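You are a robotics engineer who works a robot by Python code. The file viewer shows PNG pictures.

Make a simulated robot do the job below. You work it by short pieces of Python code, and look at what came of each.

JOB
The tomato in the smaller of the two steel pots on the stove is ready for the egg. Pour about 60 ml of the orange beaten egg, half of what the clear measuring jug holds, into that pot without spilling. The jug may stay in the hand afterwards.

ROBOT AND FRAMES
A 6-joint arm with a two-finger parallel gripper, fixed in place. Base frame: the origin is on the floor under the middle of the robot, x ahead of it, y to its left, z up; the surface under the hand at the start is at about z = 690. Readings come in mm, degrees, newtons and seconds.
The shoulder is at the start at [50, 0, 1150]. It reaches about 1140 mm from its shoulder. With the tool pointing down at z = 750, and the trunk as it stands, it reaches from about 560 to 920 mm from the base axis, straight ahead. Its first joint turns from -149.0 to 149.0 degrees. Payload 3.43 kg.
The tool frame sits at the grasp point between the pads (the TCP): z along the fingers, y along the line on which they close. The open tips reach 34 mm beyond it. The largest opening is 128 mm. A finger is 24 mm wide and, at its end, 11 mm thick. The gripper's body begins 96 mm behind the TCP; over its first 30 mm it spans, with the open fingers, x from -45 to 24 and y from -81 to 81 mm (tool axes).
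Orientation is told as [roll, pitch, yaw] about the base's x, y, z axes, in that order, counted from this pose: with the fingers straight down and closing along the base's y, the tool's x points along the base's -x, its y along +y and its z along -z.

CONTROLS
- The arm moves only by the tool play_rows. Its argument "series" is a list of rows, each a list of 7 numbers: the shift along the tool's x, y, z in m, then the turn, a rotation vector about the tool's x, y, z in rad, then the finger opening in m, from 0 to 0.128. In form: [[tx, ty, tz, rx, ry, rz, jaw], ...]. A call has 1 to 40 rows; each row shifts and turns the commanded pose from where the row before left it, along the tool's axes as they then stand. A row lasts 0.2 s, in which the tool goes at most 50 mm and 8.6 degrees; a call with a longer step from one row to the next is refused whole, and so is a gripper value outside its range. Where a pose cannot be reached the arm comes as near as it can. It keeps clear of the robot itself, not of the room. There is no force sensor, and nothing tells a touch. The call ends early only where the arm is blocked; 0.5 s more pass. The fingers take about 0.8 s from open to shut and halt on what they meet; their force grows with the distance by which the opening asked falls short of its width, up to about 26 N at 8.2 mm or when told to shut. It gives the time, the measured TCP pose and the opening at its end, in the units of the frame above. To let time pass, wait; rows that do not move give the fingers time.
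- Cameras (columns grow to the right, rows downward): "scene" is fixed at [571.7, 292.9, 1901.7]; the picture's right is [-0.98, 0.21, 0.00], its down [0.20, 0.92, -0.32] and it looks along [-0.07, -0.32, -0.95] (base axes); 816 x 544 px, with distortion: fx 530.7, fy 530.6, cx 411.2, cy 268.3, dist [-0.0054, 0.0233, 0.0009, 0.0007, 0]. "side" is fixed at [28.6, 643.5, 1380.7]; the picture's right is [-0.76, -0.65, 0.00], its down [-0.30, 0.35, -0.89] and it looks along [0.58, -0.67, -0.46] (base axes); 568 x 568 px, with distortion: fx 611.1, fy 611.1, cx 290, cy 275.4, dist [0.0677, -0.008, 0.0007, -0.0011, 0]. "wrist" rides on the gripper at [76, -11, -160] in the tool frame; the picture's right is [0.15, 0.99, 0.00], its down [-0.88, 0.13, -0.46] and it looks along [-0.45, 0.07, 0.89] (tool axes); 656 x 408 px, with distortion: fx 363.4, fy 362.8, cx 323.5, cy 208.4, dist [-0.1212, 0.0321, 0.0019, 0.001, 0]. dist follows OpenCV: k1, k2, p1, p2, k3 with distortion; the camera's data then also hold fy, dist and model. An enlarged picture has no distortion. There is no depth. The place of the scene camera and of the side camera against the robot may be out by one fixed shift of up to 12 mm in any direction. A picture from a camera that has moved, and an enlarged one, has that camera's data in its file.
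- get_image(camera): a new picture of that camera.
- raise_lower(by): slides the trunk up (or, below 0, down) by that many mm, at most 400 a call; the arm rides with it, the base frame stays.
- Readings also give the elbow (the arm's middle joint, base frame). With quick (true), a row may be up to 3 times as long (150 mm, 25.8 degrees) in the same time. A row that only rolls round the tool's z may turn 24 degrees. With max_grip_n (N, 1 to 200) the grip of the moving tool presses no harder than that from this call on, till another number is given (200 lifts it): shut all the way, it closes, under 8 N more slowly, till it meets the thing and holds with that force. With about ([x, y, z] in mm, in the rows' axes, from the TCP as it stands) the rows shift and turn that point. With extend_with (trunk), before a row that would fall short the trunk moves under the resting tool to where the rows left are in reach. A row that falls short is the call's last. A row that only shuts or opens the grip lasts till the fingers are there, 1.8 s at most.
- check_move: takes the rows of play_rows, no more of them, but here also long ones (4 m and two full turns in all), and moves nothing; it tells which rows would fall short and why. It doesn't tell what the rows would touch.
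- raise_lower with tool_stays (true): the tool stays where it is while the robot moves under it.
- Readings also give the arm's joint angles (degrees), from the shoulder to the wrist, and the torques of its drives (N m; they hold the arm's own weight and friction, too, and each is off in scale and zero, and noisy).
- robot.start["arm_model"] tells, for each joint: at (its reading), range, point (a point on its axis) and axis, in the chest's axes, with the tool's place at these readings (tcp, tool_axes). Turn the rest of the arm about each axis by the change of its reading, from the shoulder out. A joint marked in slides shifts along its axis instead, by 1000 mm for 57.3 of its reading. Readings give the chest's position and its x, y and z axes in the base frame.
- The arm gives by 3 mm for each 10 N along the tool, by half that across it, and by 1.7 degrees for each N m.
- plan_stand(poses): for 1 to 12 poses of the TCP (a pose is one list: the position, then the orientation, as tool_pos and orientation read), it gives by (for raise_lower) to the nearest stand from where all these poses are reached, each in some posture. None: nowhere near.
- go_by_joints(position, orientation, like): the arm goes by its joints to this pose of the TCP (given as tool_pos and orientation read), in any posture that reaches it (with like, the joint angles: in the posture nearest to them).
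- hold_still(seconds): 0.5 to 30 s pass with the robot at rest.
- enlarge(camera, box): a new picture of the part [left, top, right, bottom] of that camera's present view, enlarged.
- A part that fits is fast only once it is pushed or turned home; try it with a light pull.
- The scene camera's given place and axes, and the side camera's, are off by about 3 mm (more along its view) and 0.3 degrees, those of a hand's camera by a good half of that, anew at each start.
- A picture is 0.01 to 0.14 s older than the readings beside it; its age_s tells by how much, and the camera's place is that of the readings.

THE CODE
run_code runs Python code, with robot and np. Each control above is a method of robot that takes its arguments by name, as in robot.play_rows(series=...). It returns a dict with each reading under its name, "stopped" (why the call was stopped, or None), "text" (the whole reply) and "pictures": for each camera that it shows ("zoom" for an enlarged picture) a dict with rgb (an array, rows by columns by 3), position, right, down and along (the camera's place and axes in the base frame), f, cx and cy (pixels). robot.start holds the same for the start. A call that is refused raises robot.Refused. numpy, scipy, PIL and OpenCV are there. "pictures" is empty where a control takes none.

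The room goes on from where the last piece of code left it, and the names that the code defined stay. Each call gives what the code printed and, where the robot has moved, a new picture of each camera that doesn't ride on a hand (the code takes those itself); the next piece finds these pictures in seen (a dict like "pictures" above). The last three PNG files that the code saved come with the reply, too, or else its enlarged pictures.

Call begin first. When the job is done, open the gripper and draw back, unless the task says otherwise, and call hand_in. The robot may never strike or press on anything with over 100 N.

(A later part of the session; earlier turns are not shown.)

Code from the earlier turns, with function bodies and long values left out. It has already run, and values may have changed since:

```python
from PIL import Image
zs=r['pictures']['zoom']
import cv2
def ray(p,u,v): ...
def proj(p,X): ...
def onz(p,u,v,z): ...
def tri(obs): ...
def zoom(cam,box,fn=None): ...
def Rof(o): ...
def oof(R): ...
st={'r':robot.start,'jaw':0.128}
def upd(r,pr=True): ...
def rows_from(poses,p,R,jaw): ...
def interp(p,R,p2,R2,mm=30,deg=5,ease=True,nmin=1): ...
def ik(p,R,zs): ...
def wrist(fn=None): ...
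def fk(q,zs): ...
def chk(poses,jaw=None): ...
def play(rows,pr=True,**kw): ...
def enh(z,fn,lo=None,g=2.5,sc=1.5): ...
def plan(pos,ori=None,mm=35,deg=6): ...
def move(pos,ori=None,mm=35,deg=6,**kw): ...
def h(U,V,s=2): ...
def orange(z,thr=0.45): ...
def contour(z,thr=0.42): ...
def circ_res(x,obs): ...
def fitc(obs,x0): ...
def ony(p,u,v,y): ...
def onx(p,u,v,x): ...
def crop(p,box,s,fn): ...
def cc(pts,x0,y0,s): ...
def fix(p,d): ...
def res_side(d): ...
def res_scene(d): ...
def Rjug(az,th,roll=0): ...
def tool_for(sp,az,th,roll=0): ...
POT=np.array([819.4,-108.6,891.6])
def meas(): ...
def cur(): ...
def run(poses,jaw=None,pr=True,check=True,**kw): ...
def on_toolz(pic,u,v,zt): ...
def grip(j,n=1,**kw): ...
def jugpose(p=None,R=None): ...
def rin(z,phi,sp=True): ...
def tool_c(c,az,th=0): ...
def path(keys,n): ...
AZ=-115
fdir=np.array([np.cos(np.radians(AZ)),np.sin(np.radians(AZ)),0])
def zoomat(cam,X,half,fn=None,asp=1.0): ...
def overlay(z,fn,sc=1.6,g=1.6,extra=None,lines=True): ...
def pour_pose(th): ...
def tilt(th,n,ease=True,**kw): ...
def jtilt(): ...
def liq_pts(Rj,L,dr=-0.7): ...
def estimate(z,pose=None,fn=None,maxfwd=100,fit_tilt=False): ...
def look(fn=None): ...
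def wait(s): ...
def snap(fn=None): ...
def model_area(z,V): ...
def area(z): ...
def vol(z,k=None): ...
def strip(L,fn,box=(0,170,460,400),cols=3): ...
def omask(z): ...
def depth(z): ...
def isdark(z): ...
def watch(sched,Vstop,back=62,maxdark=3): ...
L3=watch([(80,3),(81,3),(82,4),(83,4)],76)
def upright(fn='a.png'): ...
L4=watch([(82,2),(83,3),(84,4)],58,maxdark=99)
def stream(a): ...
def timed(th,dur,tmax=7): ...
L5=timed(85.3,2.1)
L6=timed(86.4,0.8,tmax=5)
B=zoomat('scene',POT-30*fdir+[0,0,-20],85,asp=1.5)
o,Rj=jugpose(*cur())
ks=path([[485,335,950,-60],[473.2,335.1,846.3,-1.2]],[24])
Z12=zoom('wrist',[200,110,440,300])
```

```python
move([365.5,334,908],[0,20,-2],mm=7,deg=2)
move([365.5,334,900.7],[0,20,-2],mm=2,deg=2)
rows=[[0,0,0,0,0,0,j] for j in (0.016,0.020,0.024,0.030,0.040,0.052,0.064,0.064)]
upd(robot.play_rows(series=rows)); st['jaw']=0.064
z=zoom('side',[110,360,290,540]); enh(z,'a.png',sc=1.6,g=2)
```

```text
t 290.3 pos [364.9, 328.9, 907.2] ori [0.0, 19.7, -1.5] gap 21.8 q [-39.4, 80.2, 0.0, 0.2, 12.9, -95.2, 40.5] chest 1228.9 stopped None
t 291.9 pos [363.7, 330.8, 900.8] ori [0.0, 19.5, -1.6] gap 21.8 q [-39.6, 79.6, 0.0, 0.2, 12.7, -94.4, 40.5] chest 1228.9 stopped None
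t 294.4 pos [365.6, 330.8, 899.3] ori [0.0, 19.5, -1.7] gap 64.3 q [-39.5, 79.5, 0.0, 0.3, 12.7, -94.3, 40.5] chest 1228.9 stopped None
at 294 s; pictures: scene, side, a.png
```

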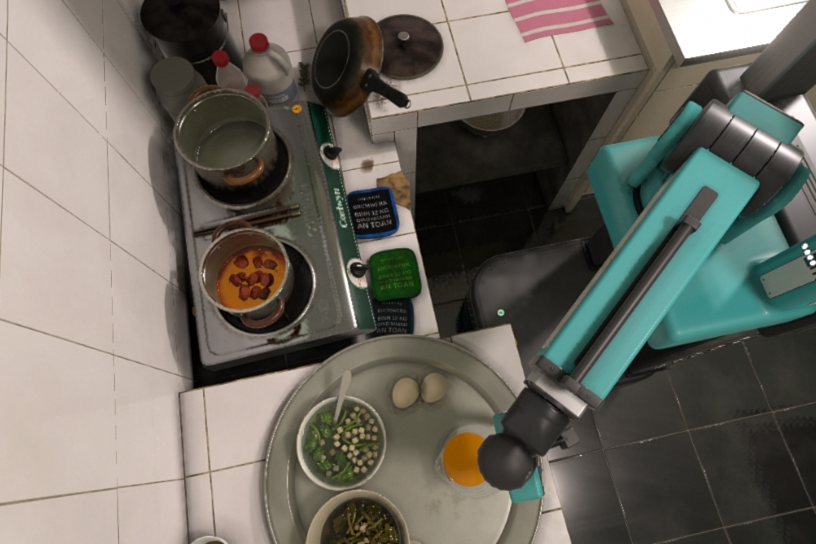

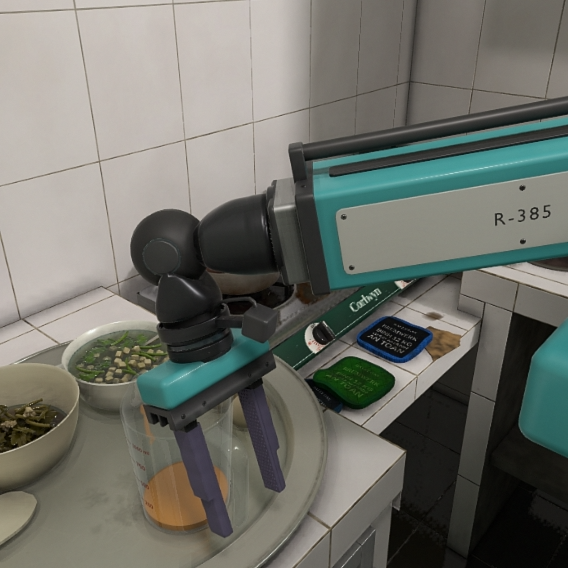

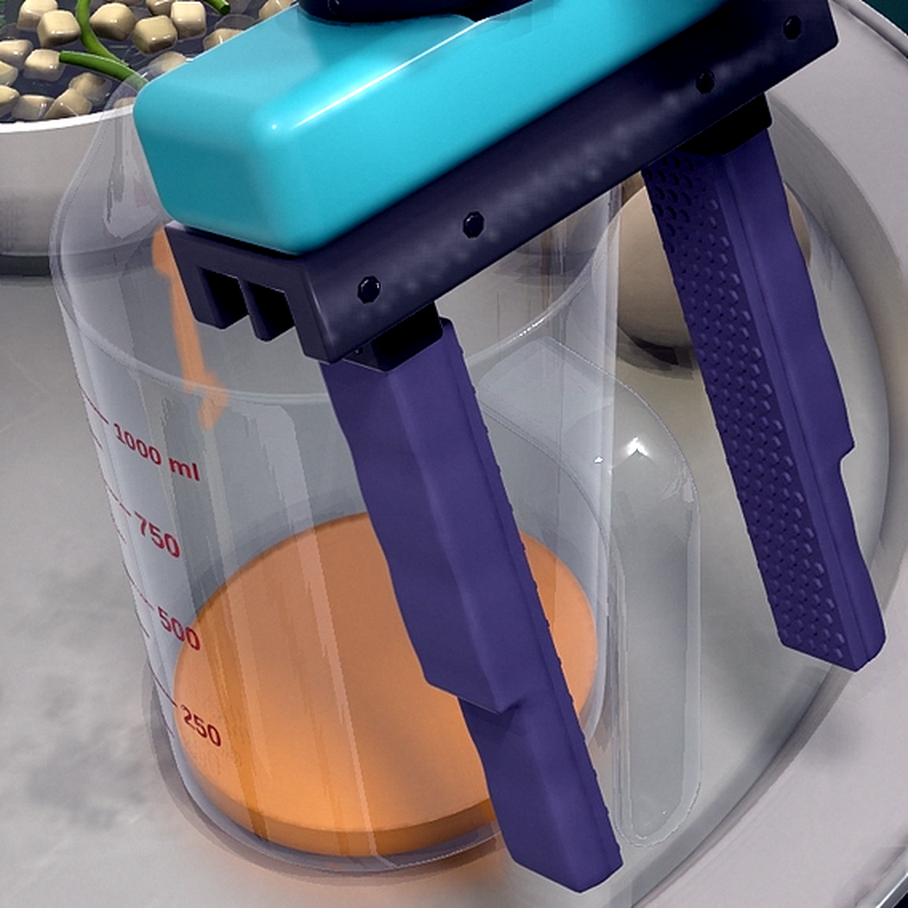

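```python
move([383,336,960],[0,18,-2],mm=12,deg=2)
move([402,337,1000],[0,12.5,-2],mm=15,deg=3)
move([470,345,1050],[0,2,-2],mm=25,deg=4)
move([620,120,1100],[0,0,0],jaw=0.128)
zf=zoom('side',[90,350,290,550],'a.png')
def wall(z):
    im=cv2.GaussianBlur(z['rgb'].astype(float),(0,0),0.7); r=(im[...,0]-im[...,2])/(im[...,0]+5)
    return r
Image.fromarray(np.hstack([zs['rgb'],zf['rgb']])).save('a.png')
W=wrist('b.png')
z=zoom('side',[130,190,330,390],'c.png')
```

```text
t 296.4 pos [382.7, 333.1, 960.3] ori [-0.3, 17.9, -1.8] gap 64.3 q [-39.1, 86.3, 0.0, 0.5, 11.6, -100.1, 41.5] chest 1228.9 stopped None
t 298.0 pos [400.9, 332.1, 999.4] ori [-0.4, 12.4, -1.8] gap 64.3 q [-39.5, 91.3, 0.0, 0.2, 7.9, -100.8, 42.2] chest 1228.9 stopped None
t 299.5 pos [467.5, 341.2, 1049.9] ori [0.0, 1.9, -1.7] gap 64.3 q [-38.7, 97.0, 0.0, 1.7, 1.2, -98.5, 40.6] chest 1228.9 stopped None
t 302.5 pos [619.5, 116.6, 1101.0] ori [0.2, -0.1, 0.0] gap 128.0 q [-11.6, 101.6, 0.0, 4.2, 0.0, -101.4, 11.6] chest 1228.9 stopped None
at 303 s; pictures: scene, side, a.png, b.png, c.png
```

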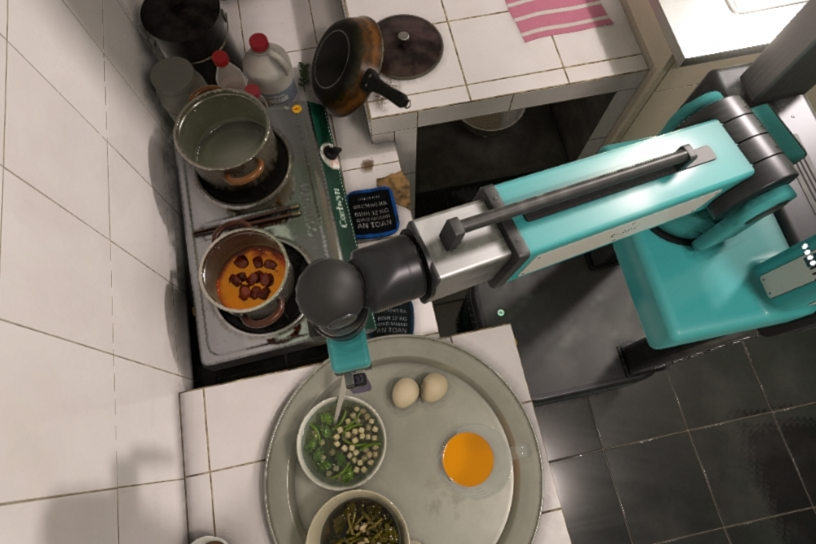

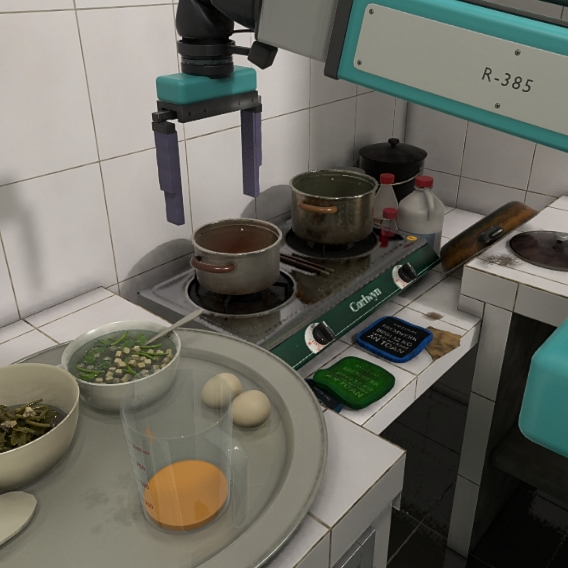

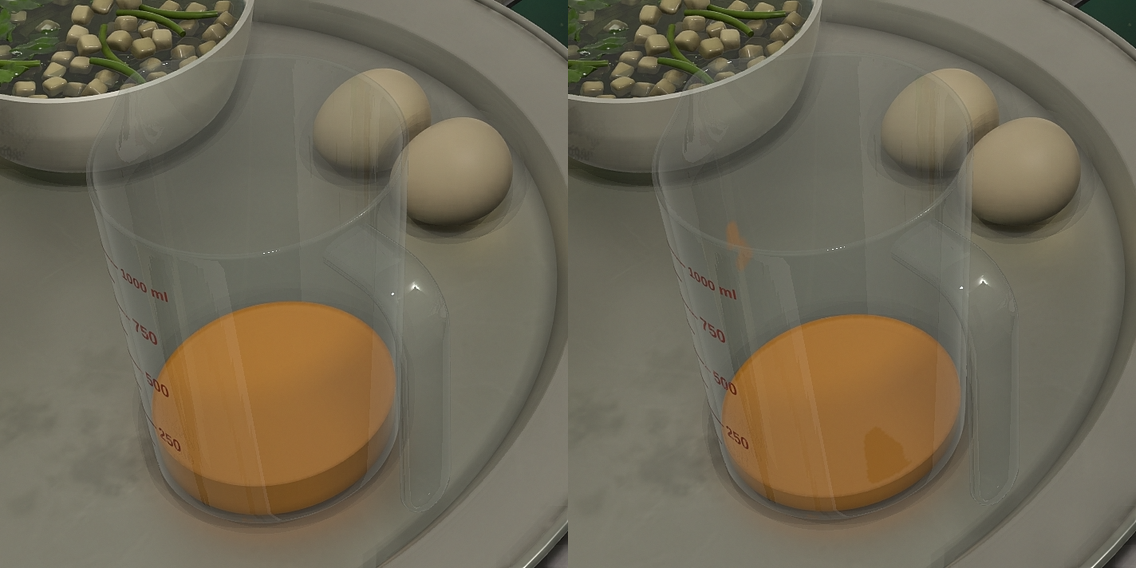

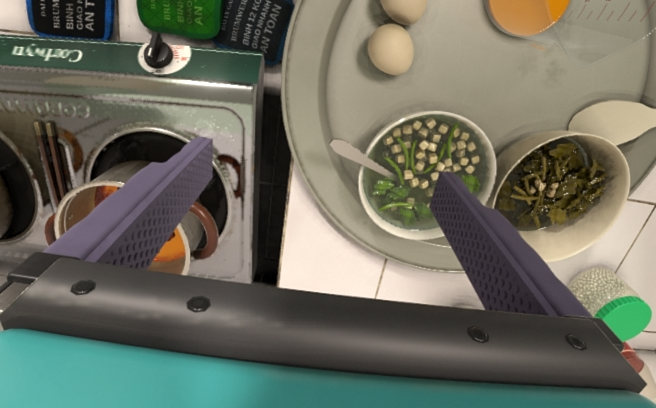

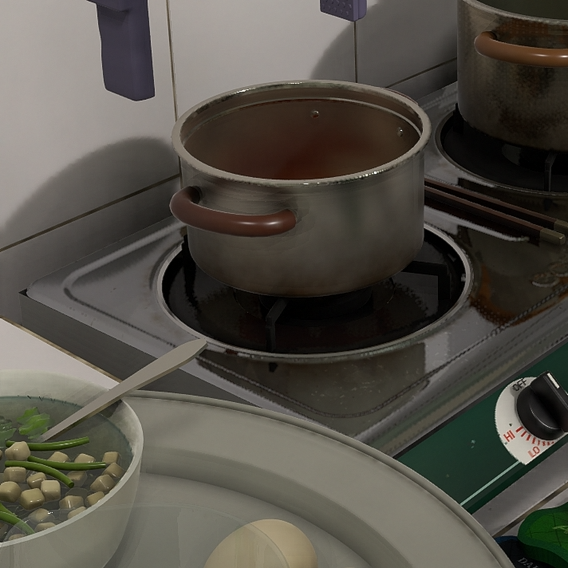

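Request:
hand_in()

```text
Handed in.
```

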